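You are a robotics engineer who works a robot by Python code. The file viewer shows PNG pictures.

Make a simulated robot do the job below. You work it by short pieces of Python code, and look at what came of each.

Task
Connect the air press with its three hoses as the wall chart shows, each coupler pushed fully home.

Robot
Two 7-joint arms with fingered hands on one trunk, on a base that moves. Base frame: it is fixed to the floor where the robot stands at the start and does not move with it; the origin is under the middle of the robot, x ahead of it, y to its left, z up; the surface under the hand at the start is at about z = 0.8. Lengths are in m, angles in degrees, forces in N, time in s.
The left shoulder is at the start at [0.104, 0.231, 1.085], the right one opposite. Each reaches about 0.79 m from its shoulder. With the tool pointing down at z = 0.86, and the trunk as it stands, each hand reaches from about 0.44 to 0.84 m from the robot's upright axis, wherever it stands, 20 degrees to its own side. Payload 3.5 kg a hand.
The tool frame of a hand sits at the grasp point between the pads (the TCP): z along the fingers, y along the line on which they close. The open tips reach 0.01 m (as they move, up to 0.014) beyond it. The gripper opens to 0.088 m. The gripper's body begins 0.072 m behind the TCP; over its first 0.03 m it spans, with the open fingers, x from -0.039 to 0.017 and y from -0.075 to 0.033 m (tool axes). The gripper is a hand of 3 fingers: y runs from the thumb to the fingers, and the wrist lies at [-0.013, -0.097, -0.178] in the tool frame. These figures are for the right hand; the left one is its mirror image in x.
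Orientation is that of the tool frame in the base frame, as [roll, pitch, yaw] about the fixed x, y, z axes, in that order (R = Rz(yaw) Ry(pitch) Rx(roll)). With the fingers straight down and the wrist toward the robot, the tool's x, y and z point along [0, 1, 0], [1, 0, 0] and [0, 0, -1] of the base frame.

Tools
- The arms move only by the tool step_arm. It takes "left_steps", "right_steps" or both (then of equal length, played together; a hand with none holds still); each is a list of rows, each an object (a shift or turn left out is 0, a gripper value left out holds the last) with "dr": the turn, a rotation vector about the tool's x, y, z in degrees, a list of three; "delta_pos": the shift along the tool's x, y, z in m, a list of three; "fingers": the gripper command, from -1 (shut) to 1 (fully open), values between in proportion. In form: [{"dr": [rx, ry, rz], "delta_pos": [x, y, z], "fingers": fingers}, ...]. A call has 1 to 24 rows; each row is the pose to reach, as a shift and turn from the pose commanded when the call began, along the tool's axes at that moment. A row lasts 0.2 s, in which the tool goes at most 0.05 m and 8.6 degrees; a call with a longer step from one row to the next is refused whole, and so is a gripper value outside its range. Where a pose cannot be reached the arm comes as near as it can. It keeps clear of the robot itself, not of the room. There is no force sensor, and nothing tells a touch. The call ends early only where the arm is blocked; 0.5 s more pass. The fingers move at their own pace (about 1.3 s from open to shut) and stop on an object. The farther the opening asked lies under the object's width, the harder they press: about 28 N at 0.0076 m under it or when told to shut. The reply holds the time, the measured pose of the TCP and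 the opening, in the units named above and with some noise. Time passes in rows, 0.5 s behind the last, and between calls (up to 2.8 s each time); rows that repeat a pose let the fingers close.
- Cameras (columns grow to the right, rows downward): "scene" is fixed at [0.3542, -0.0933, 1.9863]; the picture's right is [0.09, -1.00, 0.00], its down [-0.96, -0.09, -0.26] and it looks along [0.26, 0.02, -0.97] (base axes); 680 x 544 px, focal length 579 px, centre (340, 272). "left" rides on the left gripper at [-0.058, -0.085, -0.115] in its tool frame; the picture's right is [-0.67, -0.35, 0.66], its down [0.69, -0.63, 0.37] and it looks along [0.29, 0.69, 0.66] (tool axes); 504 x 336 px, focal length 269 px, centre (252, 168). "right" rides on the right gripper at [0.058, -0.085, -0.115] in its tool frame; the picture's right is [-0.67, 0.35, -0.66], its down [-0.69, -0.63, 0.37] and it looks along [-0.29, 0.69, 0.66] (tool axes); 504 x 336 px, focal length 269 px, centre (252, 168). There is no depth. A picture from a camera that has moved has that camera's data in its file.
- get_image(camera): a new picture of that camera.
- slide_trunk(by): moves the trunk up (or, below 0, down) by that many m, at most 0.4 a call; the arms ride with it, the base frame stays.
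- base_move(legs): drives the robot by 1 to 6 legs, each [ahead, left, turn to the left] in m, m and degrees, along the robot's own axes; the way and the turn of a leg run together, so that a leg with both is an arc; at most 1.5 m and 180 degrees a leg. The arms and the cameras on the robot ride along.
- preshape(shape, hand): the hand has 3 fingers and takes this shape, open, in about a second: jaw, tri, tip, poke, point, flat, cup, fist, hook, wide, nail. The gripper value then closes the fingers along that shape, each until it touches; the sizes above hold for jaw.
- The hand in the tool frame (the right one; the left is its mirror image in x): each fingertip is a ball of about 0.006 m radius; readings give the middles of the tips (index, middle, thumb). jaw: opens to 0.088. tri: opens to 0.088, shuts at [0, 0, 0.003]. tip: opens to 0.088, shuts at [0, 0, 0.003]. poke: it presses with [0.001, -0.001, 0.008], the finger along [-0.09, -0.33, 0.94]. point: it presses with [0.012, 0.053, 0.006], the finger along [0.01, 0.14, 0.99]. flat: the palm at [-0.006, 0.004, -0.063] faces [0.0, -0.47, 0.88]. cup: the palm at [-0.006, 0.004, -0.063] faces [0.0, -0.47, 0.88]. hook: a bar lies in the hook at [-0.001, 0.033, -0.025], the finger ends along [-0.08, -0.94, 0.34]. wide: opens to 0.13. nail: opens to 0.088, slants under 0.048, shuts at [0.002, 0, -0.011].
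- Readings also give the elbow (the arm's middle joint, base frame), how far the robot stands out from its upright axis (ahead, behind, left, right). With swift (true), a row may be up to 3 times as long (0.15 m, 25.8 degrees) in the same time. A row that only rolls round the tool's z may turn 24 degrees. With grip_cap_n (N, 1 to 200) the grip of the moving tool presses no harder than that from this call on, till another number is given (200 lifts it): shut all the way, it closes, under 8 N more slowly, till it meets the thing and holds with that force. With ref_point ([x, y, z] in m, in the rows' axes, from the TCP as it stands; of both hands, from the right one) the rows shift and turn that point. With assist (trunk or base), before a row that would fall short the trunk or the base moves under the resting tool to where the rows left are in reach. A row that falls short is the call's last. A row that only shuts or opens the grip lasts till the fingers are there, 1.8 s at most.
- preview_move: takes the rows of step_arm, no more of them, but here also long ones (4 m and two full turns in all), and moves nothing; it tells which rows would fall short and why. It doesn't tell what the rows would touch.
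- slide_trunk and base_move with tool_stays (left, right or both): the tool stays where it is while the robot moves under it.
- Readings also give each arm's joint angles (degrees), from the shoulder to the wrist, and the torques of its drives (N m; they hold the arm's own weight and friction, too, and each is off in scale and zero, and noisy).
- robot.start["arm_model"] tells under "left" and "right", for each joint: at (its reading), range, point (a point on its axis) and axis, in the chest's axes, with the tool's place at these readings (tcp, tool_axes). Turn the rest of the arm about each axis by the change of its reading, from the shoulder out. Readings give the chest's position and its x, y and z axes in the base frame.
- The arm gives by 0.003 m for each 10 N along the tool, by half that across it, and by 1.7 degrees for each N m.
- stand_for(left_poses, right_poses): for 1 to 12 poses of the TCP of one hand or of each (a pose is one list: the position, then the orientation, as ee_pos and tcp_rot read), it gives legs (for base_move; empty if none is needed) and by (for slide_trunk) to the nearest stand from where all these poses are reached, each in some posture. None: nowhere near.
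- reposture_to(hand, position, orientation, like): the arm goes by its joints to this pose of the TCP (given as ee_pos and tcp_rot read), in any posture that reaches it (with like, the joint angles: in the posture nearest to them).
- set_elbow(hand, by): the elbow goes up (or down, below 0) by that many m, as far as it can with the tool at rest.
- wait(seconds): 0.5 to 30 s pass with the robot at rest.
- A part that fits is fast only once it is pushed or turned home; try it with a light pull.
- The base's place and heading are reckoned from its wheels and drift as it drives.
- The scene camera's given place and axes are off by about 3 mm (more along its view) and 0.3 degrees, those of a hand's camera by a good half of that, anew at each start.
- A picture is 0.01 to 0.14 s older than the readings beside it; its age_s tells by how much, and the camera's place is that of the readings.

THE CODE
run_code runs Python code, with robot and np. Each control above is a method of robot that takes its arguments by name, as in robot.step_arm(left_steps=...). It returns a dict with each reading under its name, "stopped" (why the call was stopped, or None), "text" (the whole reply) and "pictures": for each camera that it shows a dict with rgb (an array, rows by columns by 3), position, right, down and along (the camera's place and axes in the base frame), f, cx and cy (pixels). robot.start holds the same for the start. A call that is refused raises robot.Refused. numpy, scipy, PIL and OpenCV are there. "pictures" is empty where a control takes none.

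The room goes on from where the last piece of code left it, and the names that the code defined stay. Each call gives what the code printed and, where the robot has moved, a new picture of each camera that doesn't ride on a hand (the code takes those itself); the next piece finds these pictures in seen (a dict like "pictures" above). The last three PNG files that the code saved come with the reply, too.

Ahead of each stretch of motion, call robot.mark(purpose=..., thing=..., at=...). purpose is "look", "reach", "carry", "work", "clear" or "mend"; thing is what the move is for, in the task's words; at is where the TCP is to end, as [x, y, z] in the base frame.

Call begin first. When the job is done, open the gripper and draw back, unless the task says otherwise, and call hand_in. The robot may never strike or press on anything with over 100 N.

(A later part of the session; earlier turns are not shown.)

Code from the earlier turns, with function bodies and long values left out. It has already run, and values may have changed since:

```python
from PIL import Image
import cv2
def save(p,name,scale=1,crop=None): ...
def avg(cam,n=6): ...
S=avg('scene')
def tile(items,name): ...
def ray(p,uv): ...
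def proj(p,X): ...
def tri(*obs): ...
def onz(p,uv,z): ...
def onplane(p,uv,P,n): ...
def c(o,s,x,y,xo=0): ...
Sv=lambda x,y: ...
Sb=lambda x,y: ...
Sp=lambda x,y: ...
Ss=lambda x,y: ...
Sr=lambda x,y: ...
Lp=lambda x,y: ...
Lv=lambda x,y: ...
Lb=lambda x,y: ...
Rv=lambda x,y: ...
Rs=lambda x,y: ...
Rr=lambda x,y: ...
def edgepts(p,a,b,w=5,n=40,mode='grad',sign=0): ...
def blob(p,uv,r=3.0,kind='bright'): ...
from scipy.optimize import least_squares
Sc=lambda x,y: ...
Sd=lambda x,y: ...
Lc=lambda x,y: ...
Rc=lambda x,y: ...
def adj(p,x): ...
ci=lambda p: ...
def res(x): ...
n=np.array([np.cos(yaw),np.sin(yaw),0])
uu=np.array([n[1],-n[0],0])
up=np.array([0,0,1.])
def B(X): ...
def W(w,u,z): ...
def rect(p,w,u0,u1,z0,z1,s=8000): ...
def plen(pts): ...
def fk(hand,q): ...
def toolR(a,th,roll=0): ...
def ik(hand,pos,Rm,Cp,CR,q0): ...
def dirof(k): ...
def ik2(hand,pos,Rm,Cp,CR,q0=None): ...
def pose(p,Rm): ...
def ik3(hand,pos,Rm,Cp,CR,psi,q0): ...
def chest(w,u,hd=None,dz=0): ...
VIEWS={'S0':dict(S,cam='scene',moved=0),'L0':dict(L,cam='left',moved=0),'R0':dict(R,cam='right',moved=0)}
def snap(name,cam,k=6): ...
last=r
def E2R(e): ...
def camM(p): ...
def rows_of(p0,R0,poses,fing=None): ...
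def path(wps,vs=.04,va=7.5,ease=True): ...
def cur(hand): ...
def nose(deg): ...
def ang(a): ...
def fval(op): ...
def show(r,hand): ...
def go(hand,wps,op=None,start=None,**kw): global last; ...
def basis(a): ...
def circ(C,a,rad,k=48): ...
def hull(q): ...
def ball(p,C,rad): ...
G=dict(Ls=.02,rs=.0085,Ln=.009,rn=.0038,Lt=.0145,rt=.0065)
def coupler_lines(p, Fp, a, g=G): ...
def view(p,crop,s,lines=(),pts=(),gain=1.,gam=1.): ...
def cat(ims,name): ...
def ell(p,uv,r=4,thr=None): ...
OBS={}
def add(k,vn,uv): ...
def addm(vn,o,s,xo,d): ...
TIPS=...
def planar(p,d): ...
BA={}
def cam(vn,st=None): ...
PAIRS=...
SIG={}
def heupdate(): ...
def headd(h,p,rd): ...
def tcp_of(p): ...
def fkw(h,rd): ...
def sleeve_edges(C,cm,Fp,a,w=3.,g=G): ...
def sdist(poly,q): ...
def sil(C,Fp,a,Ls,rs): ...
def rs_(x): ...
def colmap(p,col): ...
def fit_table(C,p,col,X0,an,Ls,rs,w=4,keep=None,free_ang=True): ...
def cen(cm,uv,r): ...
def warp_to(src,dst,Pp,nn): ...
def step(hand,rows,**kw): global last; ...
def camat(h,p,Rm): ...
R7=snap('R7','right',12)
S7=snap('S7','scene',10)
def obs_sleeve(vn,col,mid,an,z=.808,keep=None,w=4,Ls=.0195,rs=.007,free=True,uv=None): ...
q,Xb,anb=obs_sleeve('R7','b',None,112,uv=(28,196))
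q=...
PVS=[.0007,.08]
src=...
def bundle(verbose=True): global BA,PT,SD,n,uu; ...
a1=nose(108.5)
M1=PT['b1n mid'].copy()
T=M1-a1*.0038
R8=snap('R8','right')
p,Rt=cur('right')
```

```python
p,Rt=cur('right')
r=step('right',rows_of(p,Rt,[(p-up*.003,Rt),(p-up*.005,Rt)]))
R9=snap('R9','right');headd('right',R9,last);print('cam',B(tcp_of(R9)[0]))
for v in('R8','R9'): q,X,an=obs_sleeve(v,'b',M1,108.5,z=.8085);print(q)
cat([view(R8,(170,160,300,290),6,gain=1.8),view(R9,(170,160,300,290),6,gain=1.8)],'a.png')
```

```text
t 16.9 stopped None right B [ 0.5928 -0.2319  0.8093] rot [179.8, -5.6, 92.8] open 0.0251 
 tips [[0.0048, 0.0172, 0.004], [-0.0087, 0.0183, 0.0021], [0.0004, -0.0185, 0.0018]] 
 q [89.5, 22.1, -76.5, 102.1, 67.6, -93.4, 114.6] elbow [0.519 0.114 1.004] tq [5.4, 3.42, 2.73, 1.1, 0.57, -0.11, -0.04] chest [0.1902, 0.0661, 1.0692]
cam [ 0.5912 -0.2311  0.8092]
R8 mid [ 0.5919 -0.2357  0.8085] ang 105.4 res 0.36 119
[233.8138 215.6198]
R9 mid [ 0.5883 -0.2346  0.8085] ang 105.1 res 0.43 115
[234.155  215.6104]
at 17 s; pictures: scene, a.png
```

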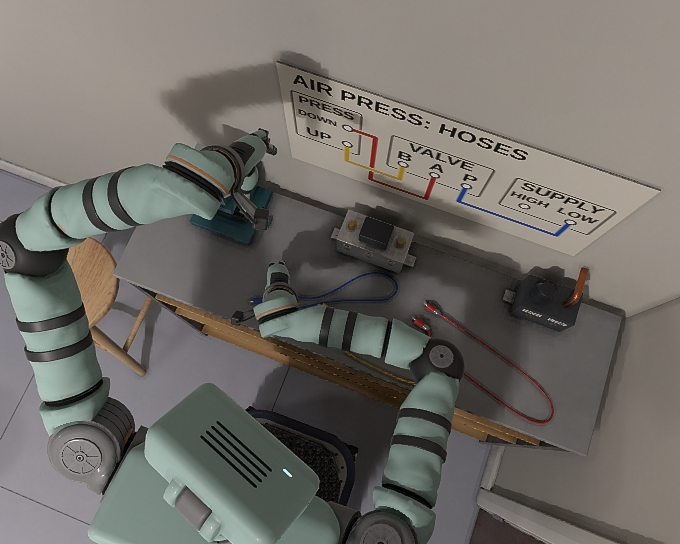

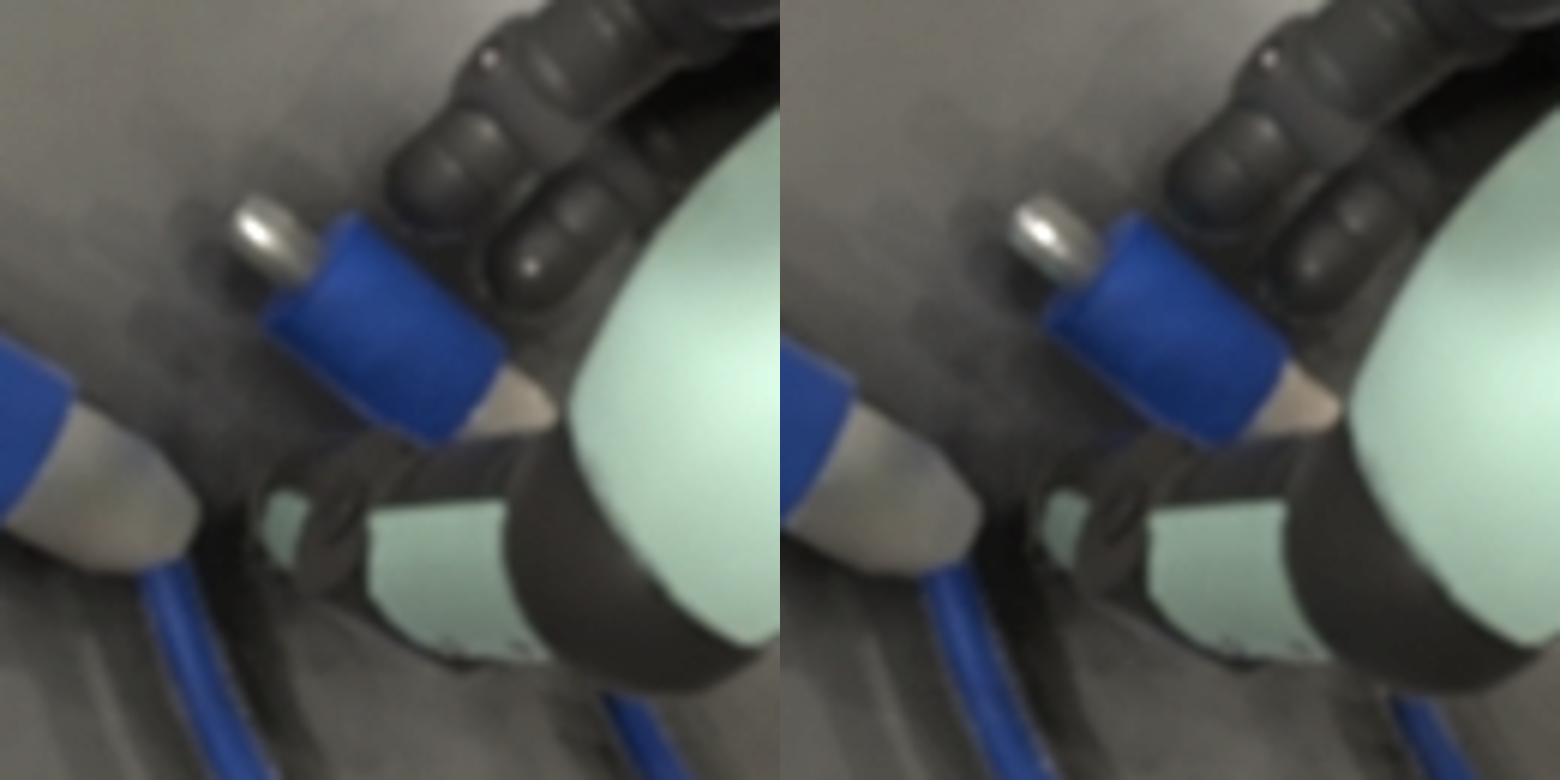

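```python
p,Rt=cur('right')
rw=rows_of(p,Rt,[(p+up*.0025,Rt)])[0]
r=step('right',[dict(rw),dict(rw,fingers=-1)],grip_cap_n=10)
R10=snap('R10','right');print('cam',B(tcp_of(R10)[0]))
cat([view(R9,(170,160,300,290),6,gain=1.8),view(R10,(170,160,300,290),6,gain=1.8)],'a.png')
```

```text
t 17.8 stopped None right B [ 0.5923 -0.2318  0.8097] rot [179.9, -5.5, 92.8] open 0.0138 
 tips [[0.0053, 0.0096, 0.003], [-0.0091, 0.0126, 0.0029], [-0.0001, -0.0139, 0.0022]] 
 q [89.6, 22.1, -76.5, 102.3, 67.9, -93.7, 114.8] elbow [0.521 0.113 1.006] tq [6.75, 2.07, 4.44, 1.38, 0.22, 0.13, 0.01] chest [0.1905, 0.066, 1.0689]
cam [ 0.5906 -0.231   0.8097]
at 18 s; pictures: scene, a.png
```

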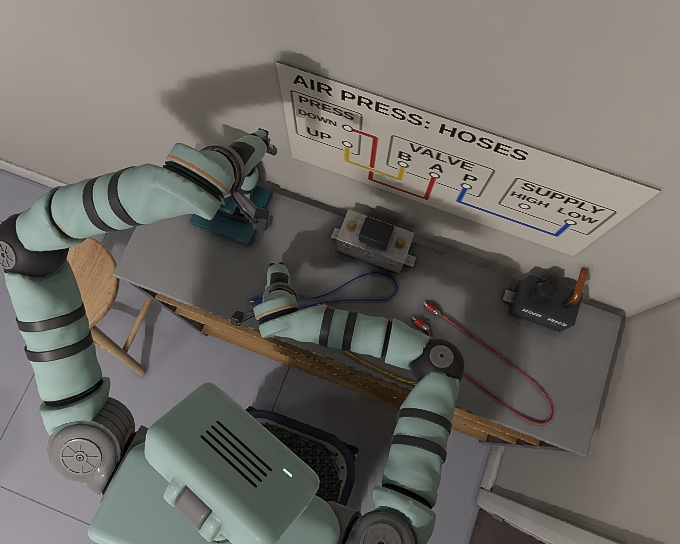

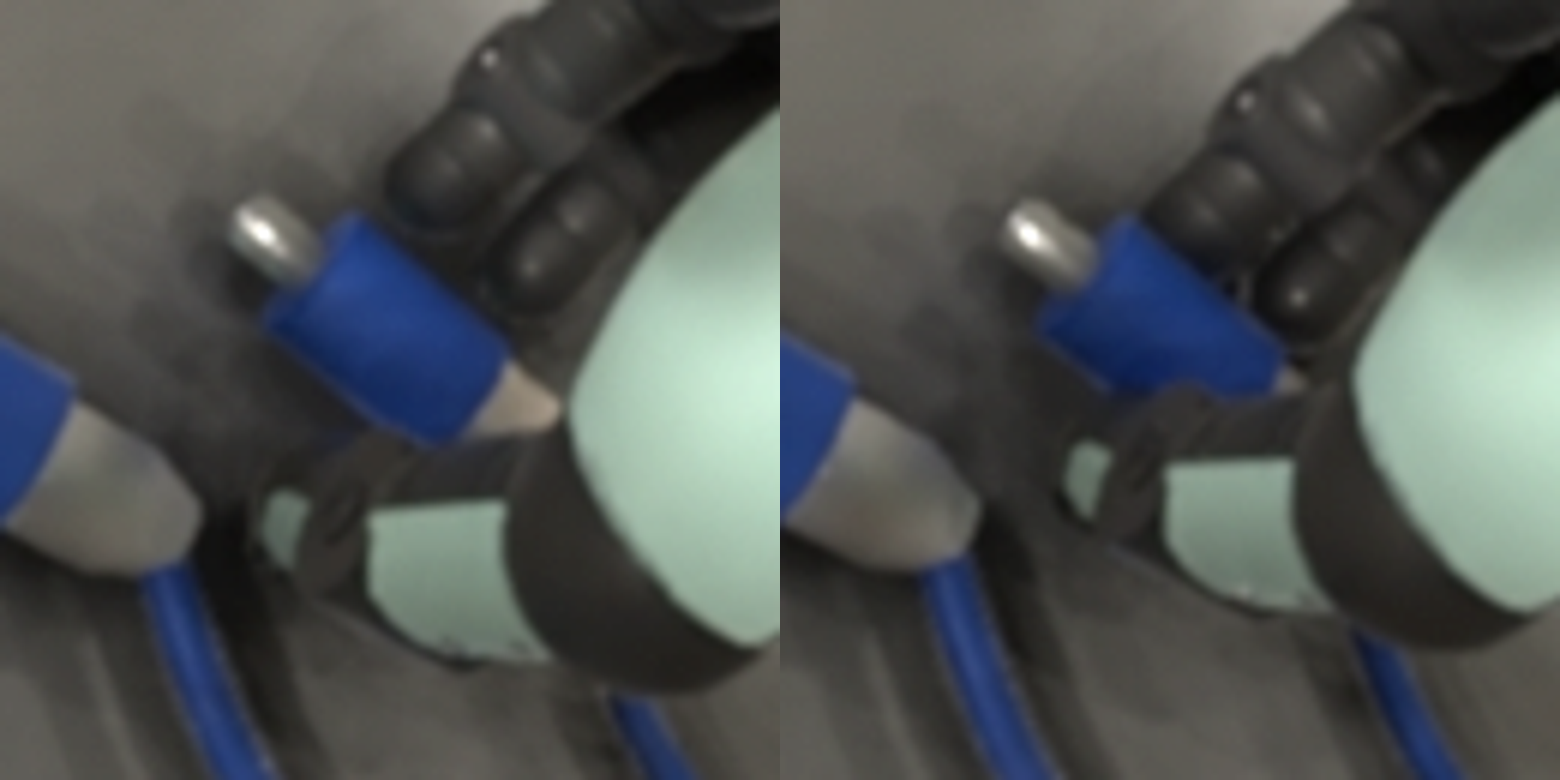

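```python
robot.mark(purpose='carry',thing='blue hose coupler to SUPPLY LOW',at=[float(v) for v in W(.70,.271,.84)])
p,Rt=cur('right')
r=step('right',rows_of(p,Rt,[(p+up*d,Rt) for d in(.006,.014,.022)]))
R11=snap('R11','right');print('cam',B(tcp_of(R11)[0]))
cat([view(R10,(170,160,300,290),6,gain=1.8),view(R11,(170,160,300,290),6,gain=1.8)],'a.png')
```

```text
t 18.9 stopped None right B [ 0.5913 -0.2323  0.8317] rot [-180.0, -5.6, 92.8] open 0.0112 
 tips [[0.0049, 0.0092, 0.0028], [-0.0096, 0.0089, 0.0033], [-0.0002, -0.0129, 0.0018]] 
 q [92.7, 23.4, -75.5, 104.0, 71.9, -95.3, 116.0] elbow [0.524 0.115 1.021] tq [7.81, 2.58, 5.58, 1.04, -0.24, -0.03, -0.01] chest [0.1905, 0.0669, 1.0661]
cam [ 0.592  -0.232   0.8305]
at 19 s; pictures: scene, a.png
```

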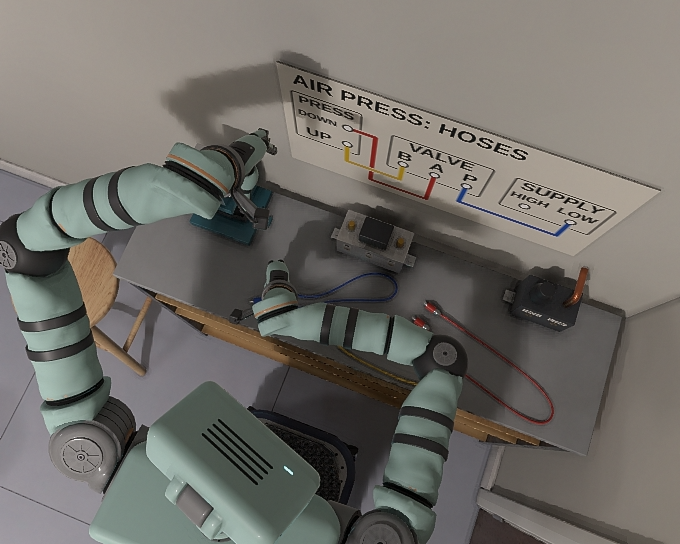

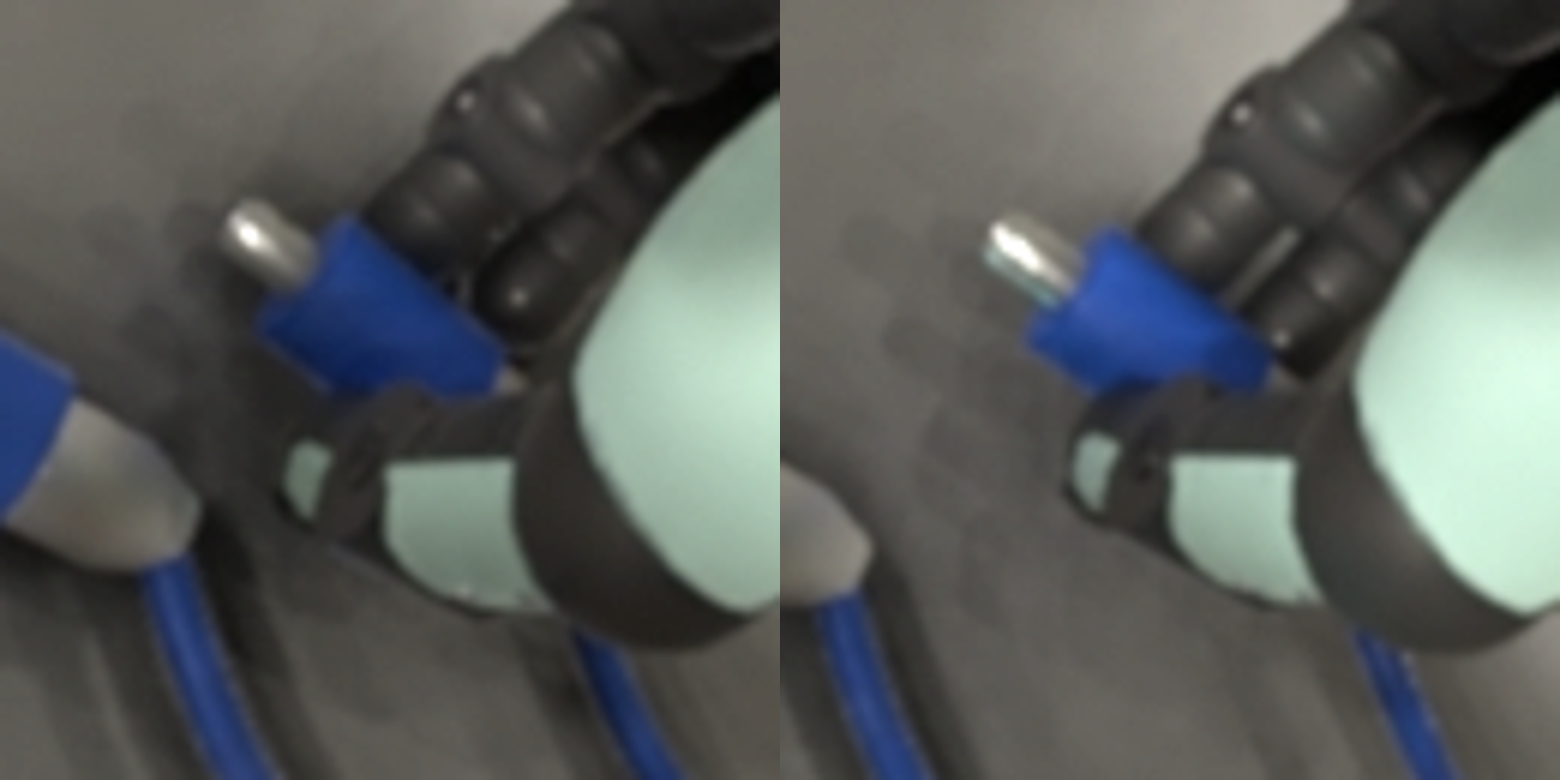

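```python
r=go('right',[(W(.605,-.19,.87),toolR(nose(100),7)),(W(.62,-.04,.89),toolR(nose(82),10,4))],vs=.04)
R12=snap('R12','right');headd('right',R12,last);S12=snap('S12','scene')
cat([view(R11,(170,160,300,290),6,gain=1.8),view(R12,(170,160,300,290),6,gain=1.8)],'a.png');save(R12,'r.png',3)
```

```text
t 21.3 stopped None right B [ 0.6206 -0.0415  0.8878] rot [-175.9, -10.2, 65.9] open 0.0111 
 tips [[0.0055, 0.0076, 0.0023], [-0.0102, 0.0079, 0.0027], [-0.0002, -0.0129, 0.0018]] 
 q [90.7, 56.7, -69.1, 124.4, 87.2, -101.9, 133.0] elbow [0.483 0.276 1.07 ] tq [7.17, 3.99, 5.31, 0.15, -0.2, -0.16, 0.02] chest [0.19, 0.0665, 1.067]
at 21 s; pictures: scene, a.png, r.png
```

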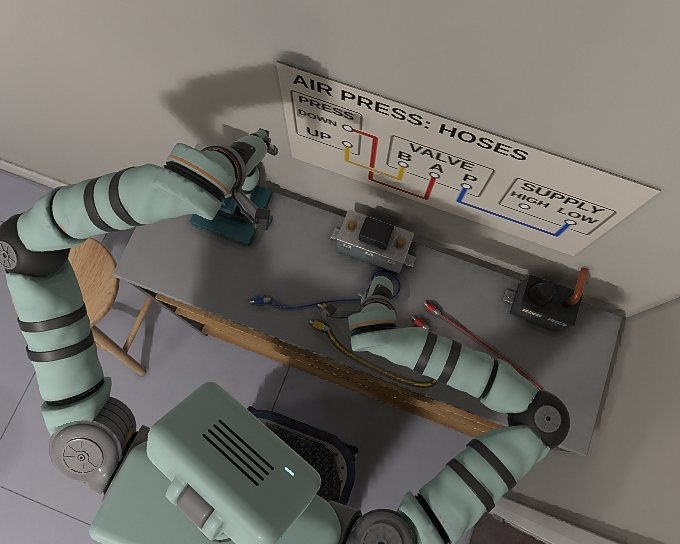

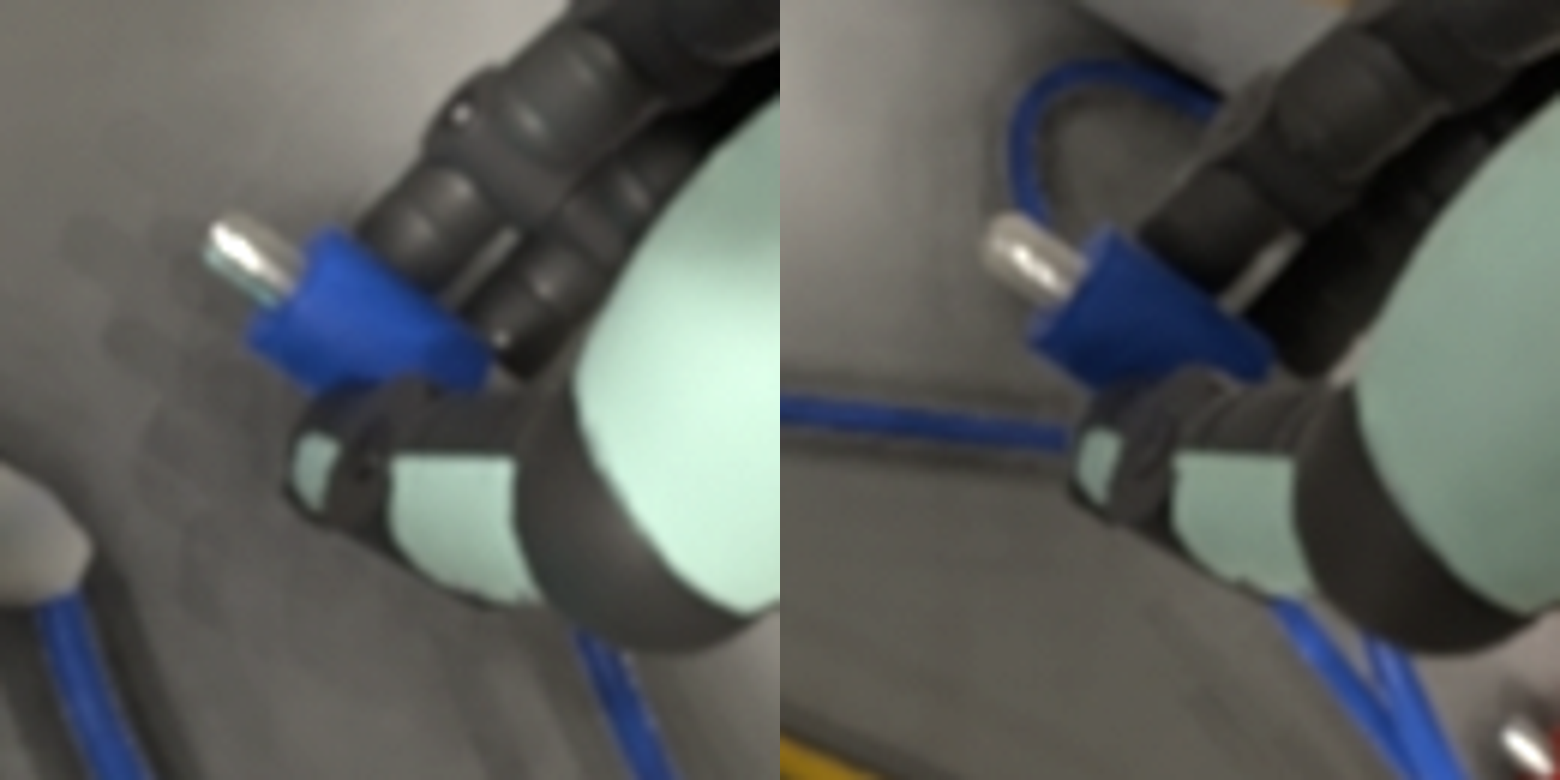

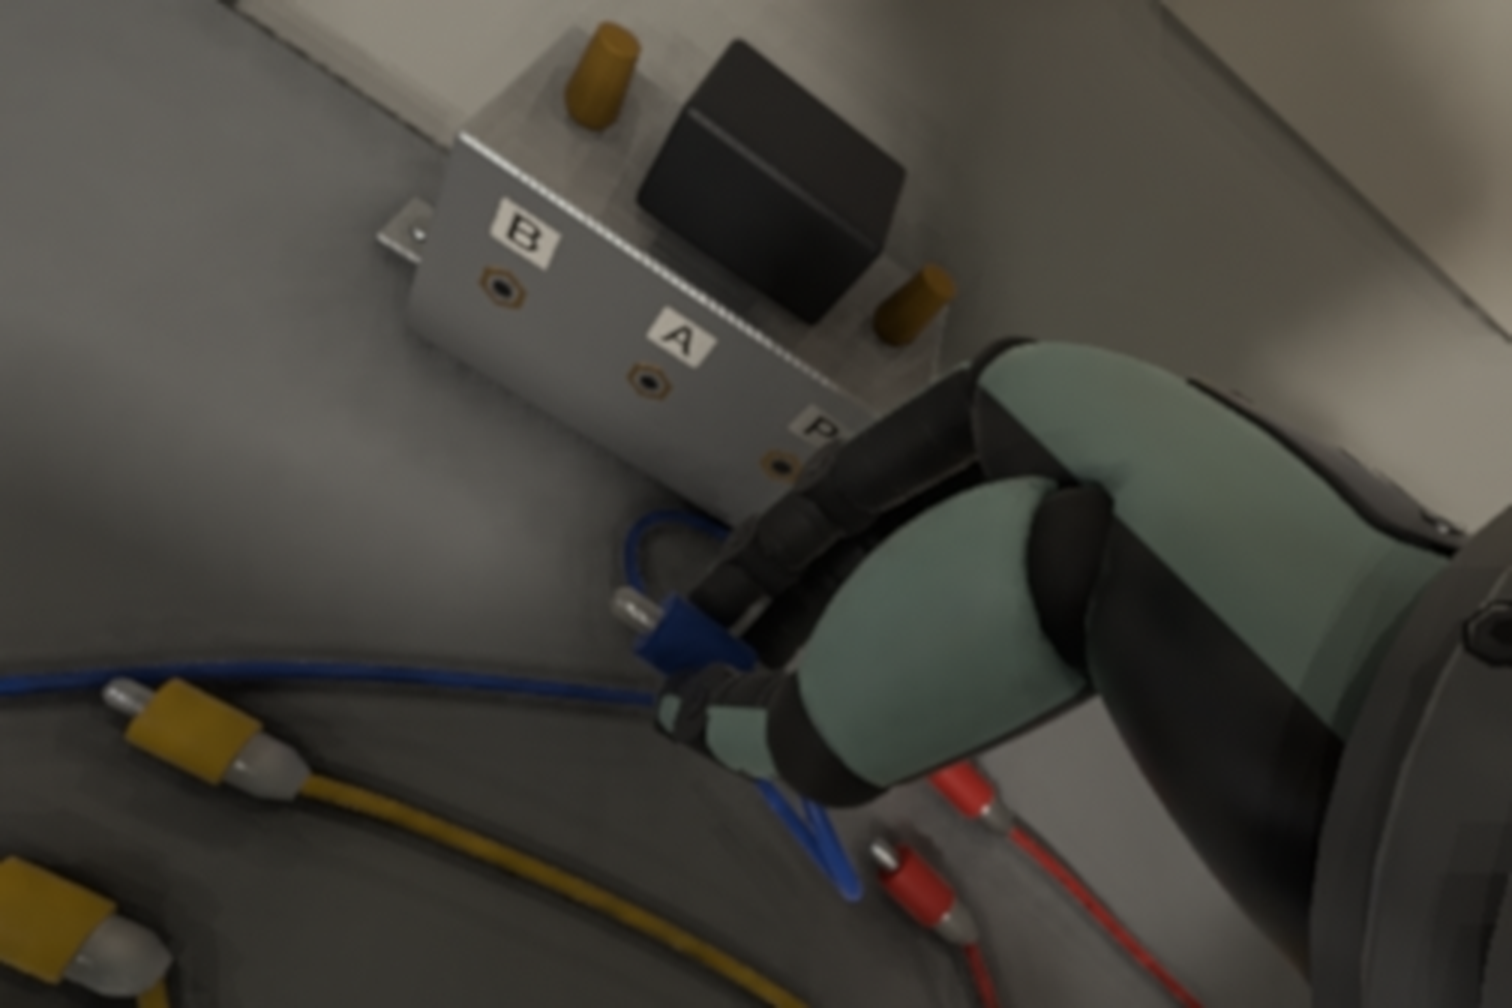

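```python
r=go('right',[(W(.625,.08,.895),toolR(nose(64),13,12)),(W(.62,.17,.885),toolR(nose(43),16,20)),(W(.615,.235,.87),toolR(nose(22),18,25))],vs=.04)
R13=snap('R13','right',12);headd('right',R13,last);S13=snap('S13','scene')
cat([view(R12,(170,160,300,290),6,gain=1.8),view(R13,(170,160,300,290),6,gain=1.8)],'a.png');view(R13,(0,0,504,336),3,gain=1.5).save('r.png')
```

```text
t 24.6 stopped None right B [0.6145 0.2352 0.8713] rot [-153.9, -16.2, -1.1] open 0.0099 
 tips [[0.0055, 0.0076, 0.0023], [-0.0089, 0.0074, 0.0029], [-0.0002, -0.0129, 0.0018]] 
 q [72.9, 99.5, -64.8, 120.9, 101.1, -80.3, 146.6] elbow [0.312 0.404 1.126] tq [4.49, 7.13, 5.33, -0.48, -0.08, -0.05, 0.03] chest [0.1904, 0.0653, 1.0662]
at 25 s; pictures: scene, a.png, r.png
```

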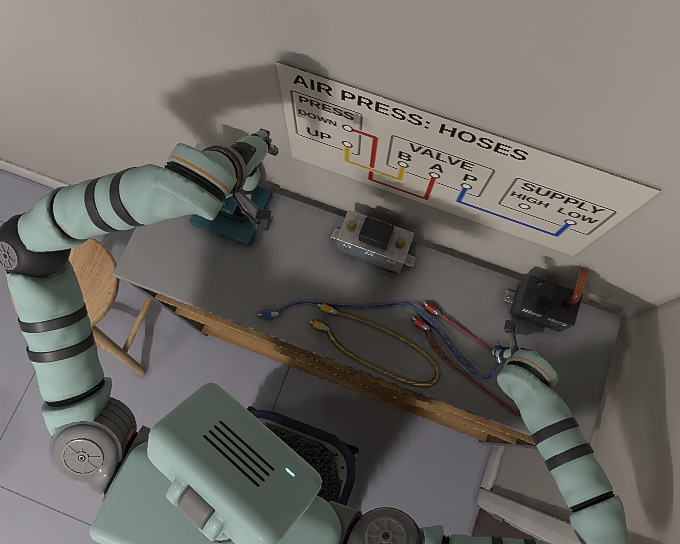

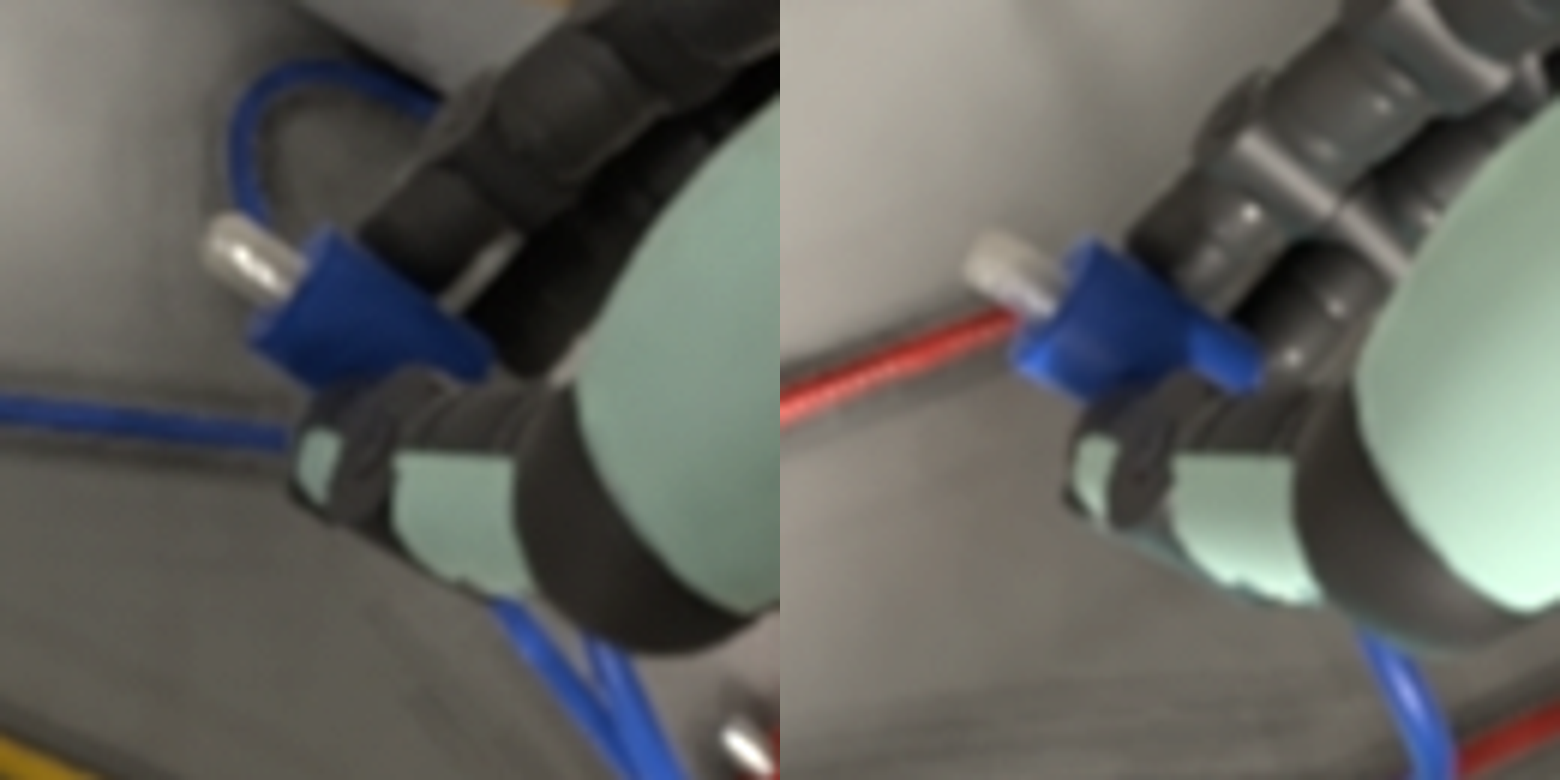

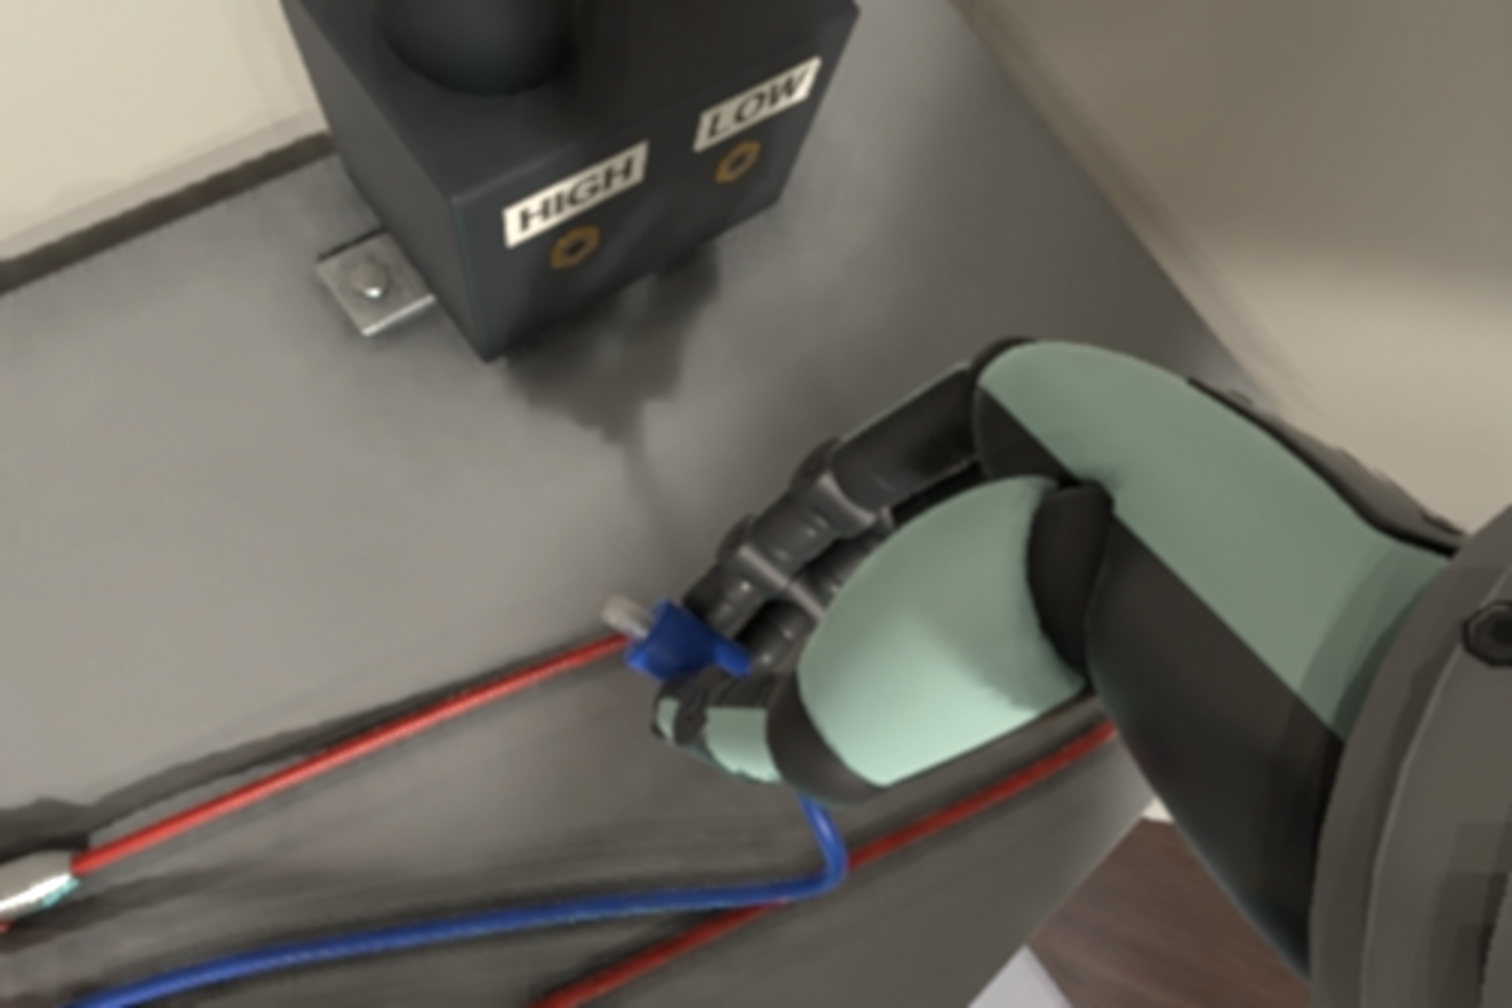

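```python
cat([view(R13,(95,0,295,130),8,gain=2.5)],'a.png')
def ring(vn,X0,nn=None,rr=.0085,s=12000):
    # centre of the brass nut by colour, on the face plane
    C=cam(vn);nn=n if nn is None else nn
    X0=np.array(X0)
    for it in range(3):
        g=np.arange(-rr,rr+1e-9,1/s);U,Z=np.meshgrid(g,-g);X=X0+U[...,None]*uu+Z[...,None]*up;q=proj(C,X)-.5
        im=cv2.remap(VIEWS[vn]['rgb'].astype('f4'),q[...,0].astype('f4'),q[...,1].astype('f4'),cv2.INTER_CUBIC)
        m=im[...,0]-im[...,2];rad=np.hypot(U,Z);bg=np.median(m[(rad>rr*.9)&(rad<rr)]);m=np.clip(m-bg,0,None)*(rad<rr)
        m=np.clip((m-.25*m.max())/(.3*m.max()),0,1)
        from scipy.ndimage import binary_fill_holes
        m=np.maximum(m,binary_fill_holes(m>.5))
        X0=X0+uu*(m*U).sum()/m.sum()+up*(m*Z).sum()/m.sum()
    return proj(C,X0),np.clip(im*1.8,0,255).astype('u1')
OBS['portSL']=OBS.pop('portLOW');OBS['portSR']=OBS.pop('portHIGH');PT['portSL']=PT.pop('portLOW');PT['portSR']=PT.pop('portHIGH')
PAIRS=[tuple({'portLOW':'portSL','portHIGH':'portSR'}.get(v,v) for v in pr) for pr in PAIRS]
for k in('portSL','portSR'):
    for v in OBS[k]: SIG[(k,v)]=.7
ims=[]
for k,vn,uv in[('portSL','R13',(191.7,82)),('portSR','R13',(246,54)),('portB','R12',(167.3,96)),('portA','R12',(216.3,127.3)),('portB','R7',OBS['portB']['R7'])]:
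    q,im=ring(vn,onplane(cam(vn),uv,W(.7135,0,0),n));print(k,vn,q,B(onplane(cam(vn),q,W(.7135,0,0),n)));ims.append(Image.fromarray(im));add(k,vn,q)
cat(ims,'b.png')
view(R12,(115,0,325,175),7,gain=2).save('c.png')
```

```text
portSL R13 [191.3247  81.6466] [0.7135 0.2747 0.8374]
portSR R13 [245.3595  53.5034] [0.7135 0.3277 0.837 ]
portB R12 [167.982   95.3736] [ 0.7135 -0.1186  0.8398]
portA R12 [216.4984 126.9308] [ 0.7135 -0.0706  0.8392]
portB R7 [251.3245 167.5722] [ 0.7135 -0.1205  0.8409]
at 25 s; pictures: a.png, b.png, c.png
```

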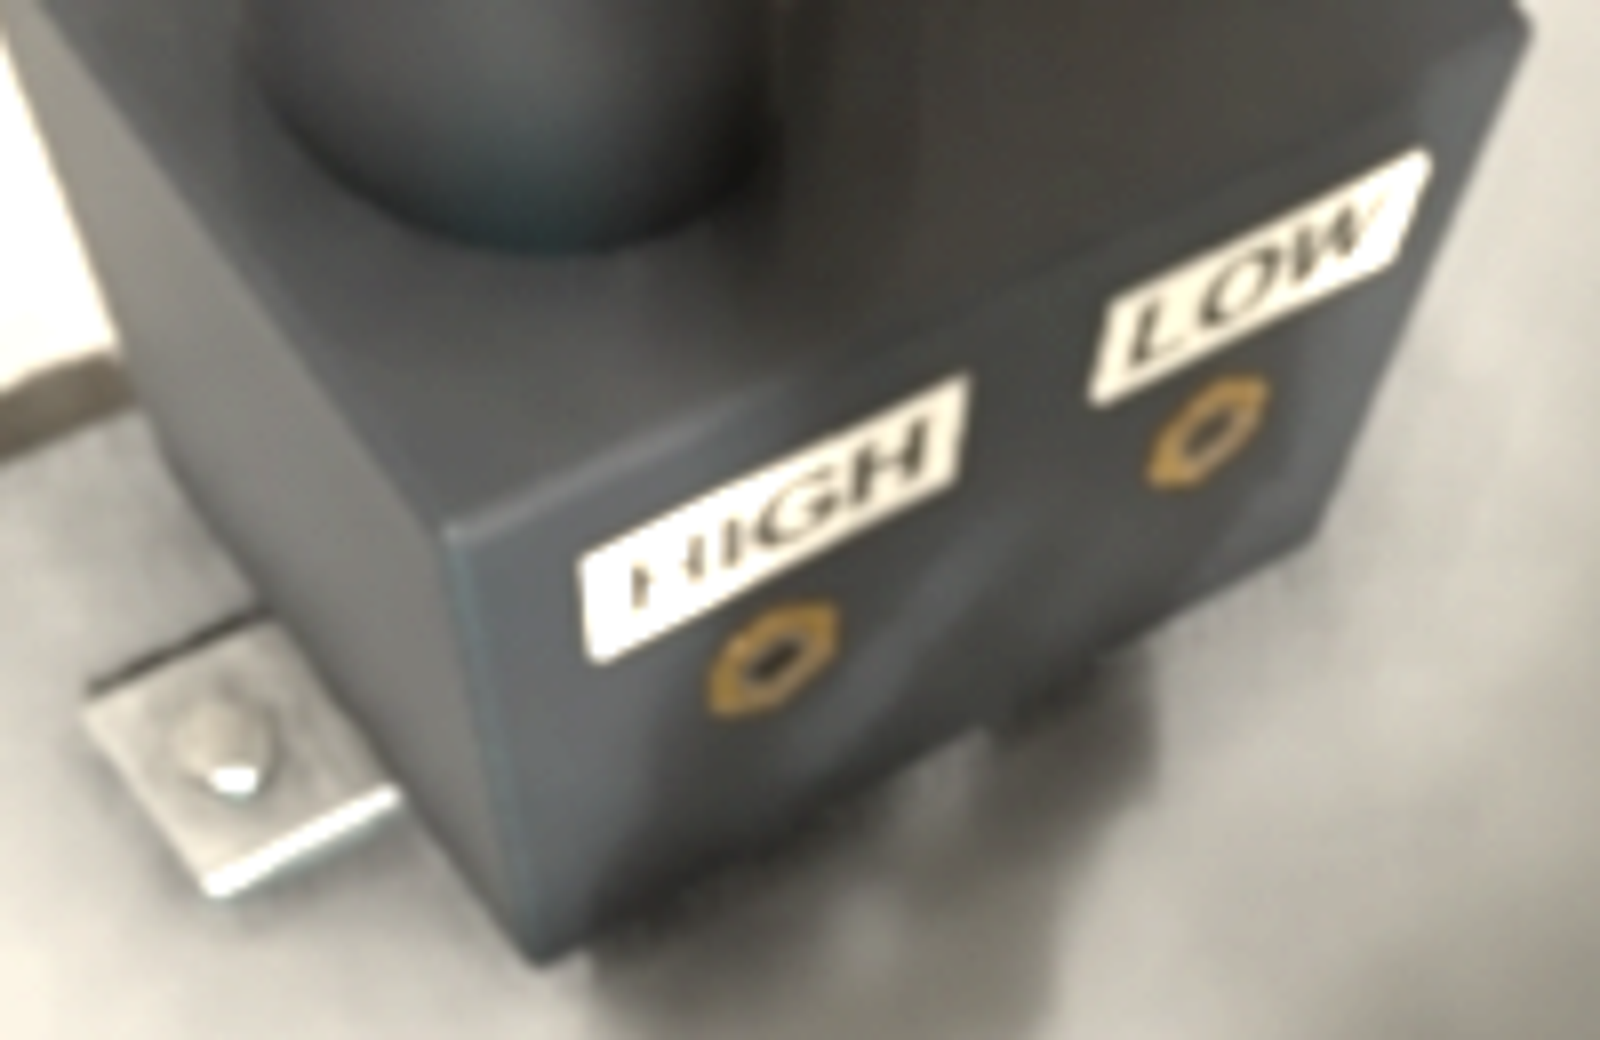

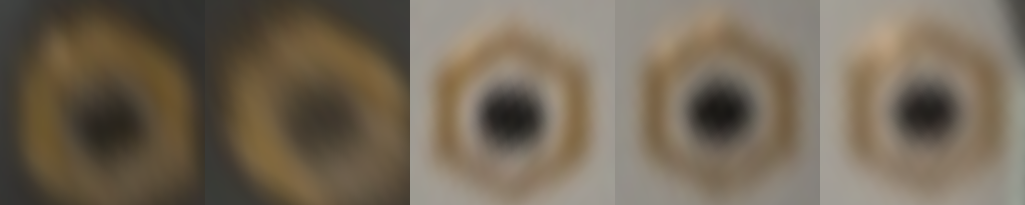

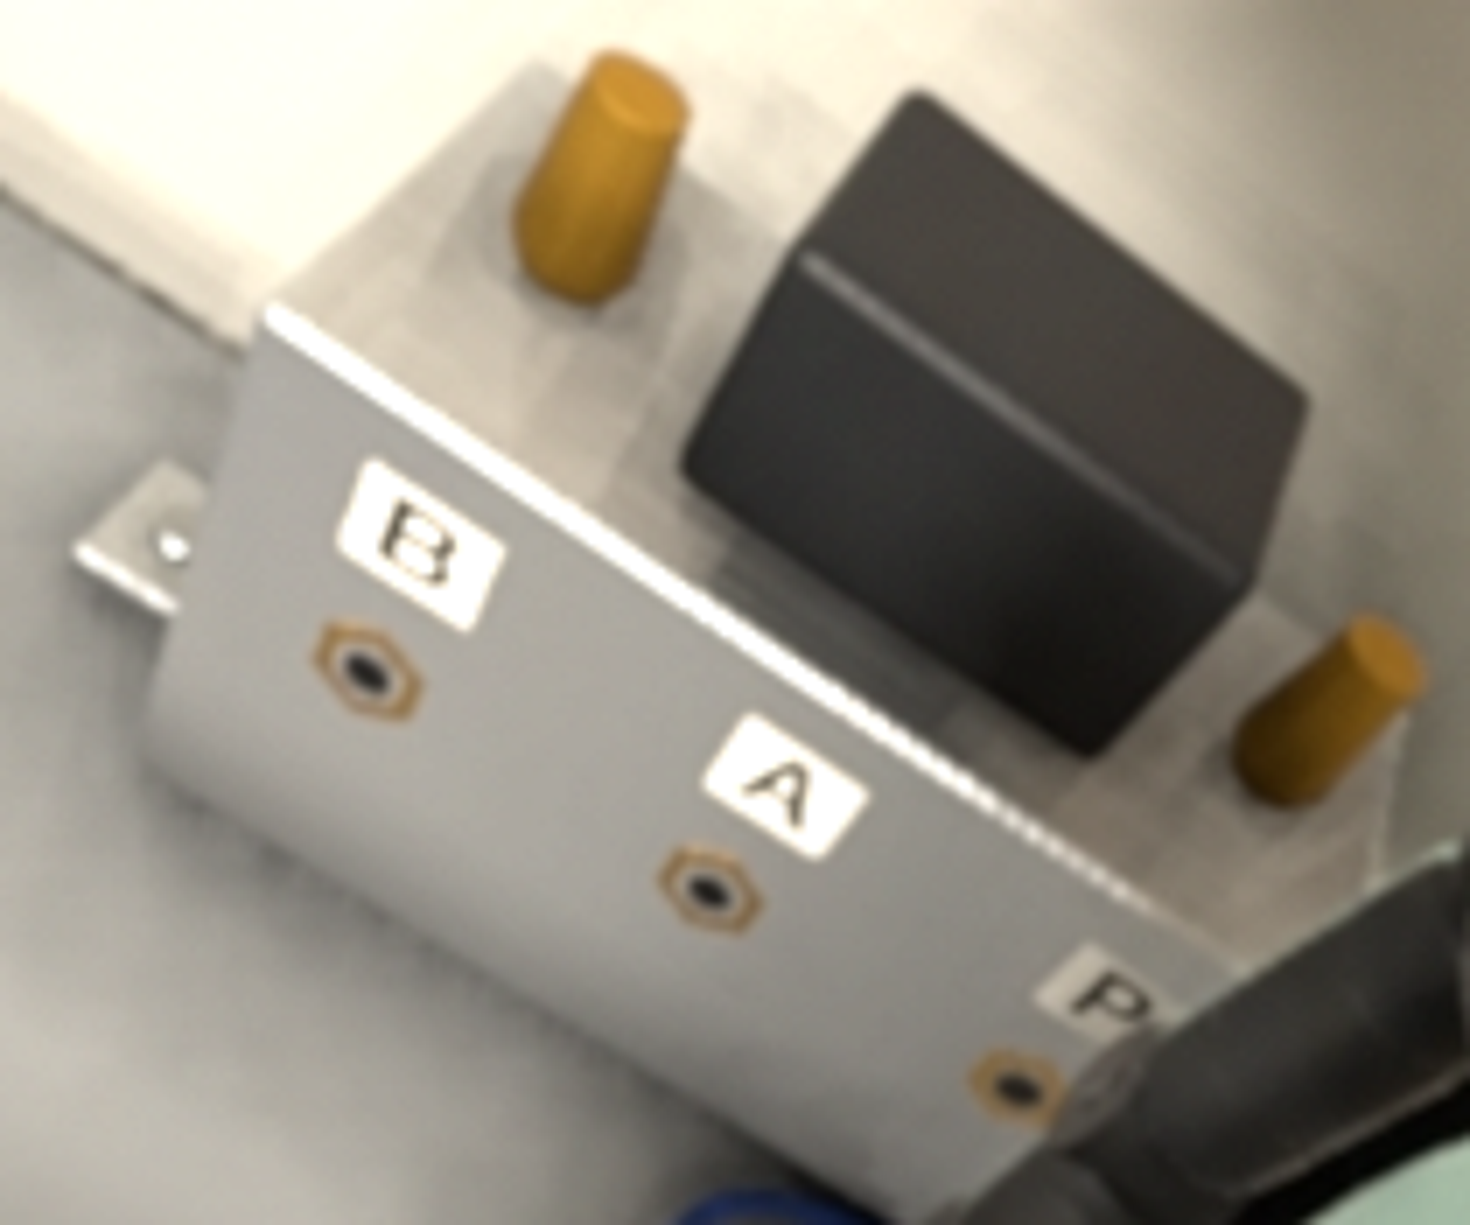

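```python
addm('R13',(95,0),8,0,{'portSL':(773,658),'portSR':(1209,429),'sup BFL':(535,968),'sup BFR':(1310,540),'sup TFL':(455,537)})
addm('S0',(495,262),12,0,{'sup BFR':(775,840),'sup TFL':(318,520)})
addm('R1',(130,195),8,700,{'sup TFL':(942,415)})
addm('R12',(115,0),7,0,{'portB':(366,674),'portA':(708,891),'portP':(1018,1089),'valve TFL':(266,312),'valve TBL':(532,58),'knobL':(642,90),'knobR':(1388,657),'valve BFL':(143,745)})
addm('R7',(195,85),8,0,{'portB':(448,666)})
PAIRS+=[('sup BFL','sup BFR','z',.0004),('sup BFL','valve BFL','z',.0008),('sup BFL','sup BFR','w',.0004),('sup BFL','portSL','w',.001),('sup TFL','sup BFL','xy',.0006)]
q,_,_=obs_sleeve('R12','y',PT['y1 mid'],86);add('y1 mid','R12',q)
bundle(False)
for k in('sup BFL','sup BFR','sup TFL','valve BFL'):print(k,B(PT[k]))
def toolcam(h): return camat(h,np.zeros(3),np.eye(3))
def fit_hand(vn,h,col,F0,a0,mode,val,keep=None,w=3.5,slope=None):
    # pose in the tool frame; mode 'y': y of the axis at x=0 is val, 'z': z at x=0 is val; the other slope is held near its prior
    C=toolcam(h);F0=np.array(F0,float);a0=np.array(a0,float)
    x=np.array([F0[0]*1e3,(F0-a0*F0[0]/a0[0])[2 if mode=='y' else 1]*1e3,a0[1]/a0[0],a0[2]/a0[0]]);pr=x.copy()
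    def un(x):
        a=np.array([1,x[2],x[3]]);o=np.array([0,val,x[1]/1e3]) if mode=='y' else np.array([0,x[1]/1e3,val])
        return o+a*x[0]/1e3,a/np.linalg.norm(a)
    for it in range(3):
        Fp,a=un(x);e=sleeve_edges(C,colmap(VIEWS[vn],col),Fp,a,w=w if it==0 else 2.5)
        e=e[e[:,4]>.25*np.percentile(e[:,4],80)]
        if keep is not None:e=e[keep(e)]
        j=2 if mode=='y' else 3
        f=lambda x:np.r_[sdist(sil(C,*un(x),G['Ls'],G['rs']),e[:,:2]),(x[j]-pr[j])*300]
        s=least_squares(f,x+1e-3,loss='cauchy',f_scale=.3,x_scale=[1,1,.05,.05]);x=s.x
    Fp,a=un(x);print(vn,'F',Fp,'a',a,'at x=0',Fp-a*Fp[0]/a[0],'res',np.median(abs(s.fun)).round(2));return Fp,a,e
ims=[];a0=[.995,0,.1]
kp=lambda e:(e[:,1]<221)&~((e[:,0]<221)&(e[:,1]>201)&(e[:,1]<213)&(e[:,0]>213))|((e[:,0]<219)&(e[:,1]>214))
for vn,mode,val in(('R10','z',.0034),('R11','y',-.0019),('R13','y',-.0027)):
    Fp,a,e=fit_hand(vn,'right','b',[.0135,-.002,.0047],a0,mode,val,keep=kp)
    ims.append(view(VIEWS[vn],(195,185,265,240),7,coupler_lines(toolcam('right'),Fp,a),e[:,:2],gain=1.8))
cat(ims,'a.png')
```

```text
R12 mid [ 0.5858 -0.1169  0.808 ] ang 86.4 res 0.38 119
rms 0.629 yaw -15.52 zc 0.8095 +- 0.0019 drift [0.0021 0.0062 0.0054]
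scene [ 0.9  -0.32 -5.34] [0.31 0.2  0.05] sd [1.93 2.04 1.77]
left [ 0.99  0.58 -0.76] [-0.    0.17 -0.02] sd [1.19 1.23 1.36]
right [ 0.51  0.79 -2.15] [-0.08  0.06  0.26] sd [0.68 0.67 1.42]
{'L0': [-0.2, 0.1, -0.2], 'L1': [0.3, 0.1, 0.1], 'L7': [-0.0, -0.1, 0.1], 'R0': [0.2, -0.1, -0.0], 'R1': [-0.1, 0.3, -0.1], 'R12': [-0.4, -0.7, -0.2], 'R13': [-0.4, 0.0, -0.1], 'R2': [-0.1, 0.1, 0.3], 'R3': [-0.5, 0.3, -0.2], 'R4': [0.2, 0.2, -0.0], 'R7': [0.6, -0.1, 0.1]}
portB [ 0.7117 -0.1209  0.8404] [1.2 0.8 1.7] {'S0': [0.1, -0.2], 'L0': [-0.1, 0.0], 'R0': [-0.2, 0.1], 'L1': [-0.2, -0.0], 'R7': [-0.1, 0.1], 'R12': [0.2, -0.1]}
portA [ 0.7118 -0.073   0.8404] [1.1 0.8 1.7] {'S0': [-0.1, 0.0], 'L0': [-0.0, 0.2], 'R0': [-0.0, 0.2], 'L1': [-0.1, 0.0], 'R12': [0.1, -0.0]}
portP [ 0.7119 -0.0251  0.8404] [1.  0.8 1.7] {'S0': [-0.3, -0.1], 'L0': [0.7, -0.3], 'R0': [-0.2, 0.3], 'R1': [-0.1, -0.1], 'R12': [-0.1, -0.1]}
pressUP [ 0.6862 -0.3976  0.9367] [1.9 1.2 2.9] {'S0': [1.1, 0.2], 'L0': [-0.4, 0.1]}
pressDN [ 0.6862 -0.3975  1.0192] [1.9 1.2 2.3] {'S0': [0.2, -0.2], 'L0': [-0.1, 0.3]}
portSL [0.7112 0.2707 0.8429] [1.3 1.6 3.3] {'R1': [1.3, 0.1], 'S0': [0.1, -0.4], 'R0': [0.2, -0.1], 'R13': [-0.0, 0.0]}
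portSR [0.7112 0.3228 0.8429] [1.2 2.2 3.3] {'R1': [0.3, -0.4], 'S0': [0.3, -0.3], 'R13': [0.0, 0.1]}
sup BFL [0.7122 0.2431 0.8042]
sup BFR [0.7121 0.3497 0.8041]
sup TFL [0.7124 0.2432 0.88  ]
valve BFL [ 0.7122 -0.1434  0.8042]
R10 F [ 0.0122 -0.0009  0.0046] a [0.995  0.0064 0.1   ] at x=0 [ 0.     -0.001   0.0034] res 0.2
R11 F [ 0.0125 -0.0019  0.0058] a [ 0.9919 -0.      0.127 ] at x=0 [ 0.     -0.0019  0.0042] res 0.18
R13 F [ 0.0127 -0.0046  0.0054] a [ 0.9882 -0.1506  0.0278] at x=0 [ 0.     -0.0027  0.005 ] res 0.29
at 25 s; pictures: a.png
```

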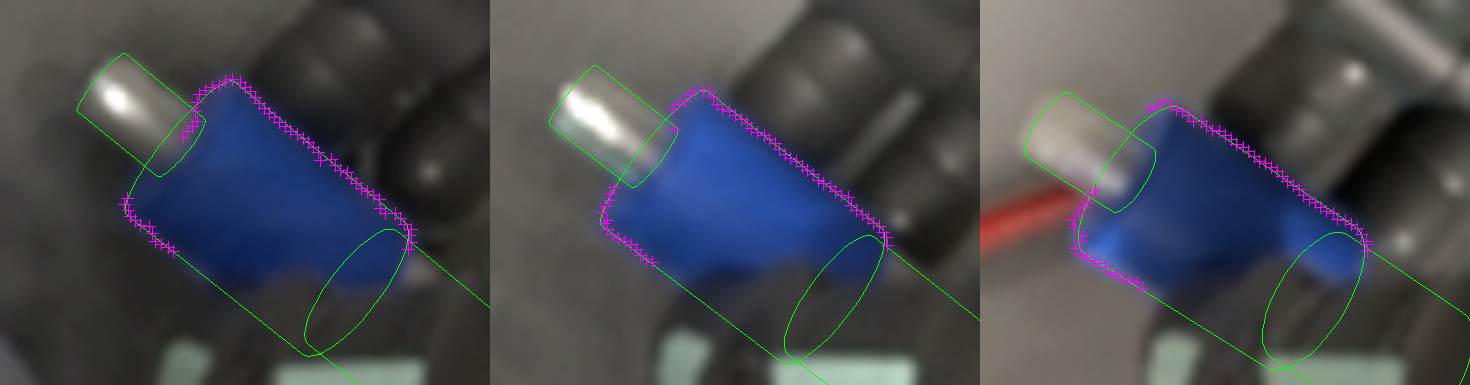

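```python
R13=snap('R13','right',30)
cat([view(VIEWS[v],(196,190,256,232),12,gain=2.2) for v in('R12','R13')],'a.png')
cat([view(VIEWS[v],(196,190,256,232),12,gain=2.2) for v in('R10','R11')],'b.png')
S13=snap('S13','scene',16);view(S13,(480,325,530,385),14,gain=1.8).save('c.png')
```

```text
at 25 s; pictures: a.png, b.png, c.png
```

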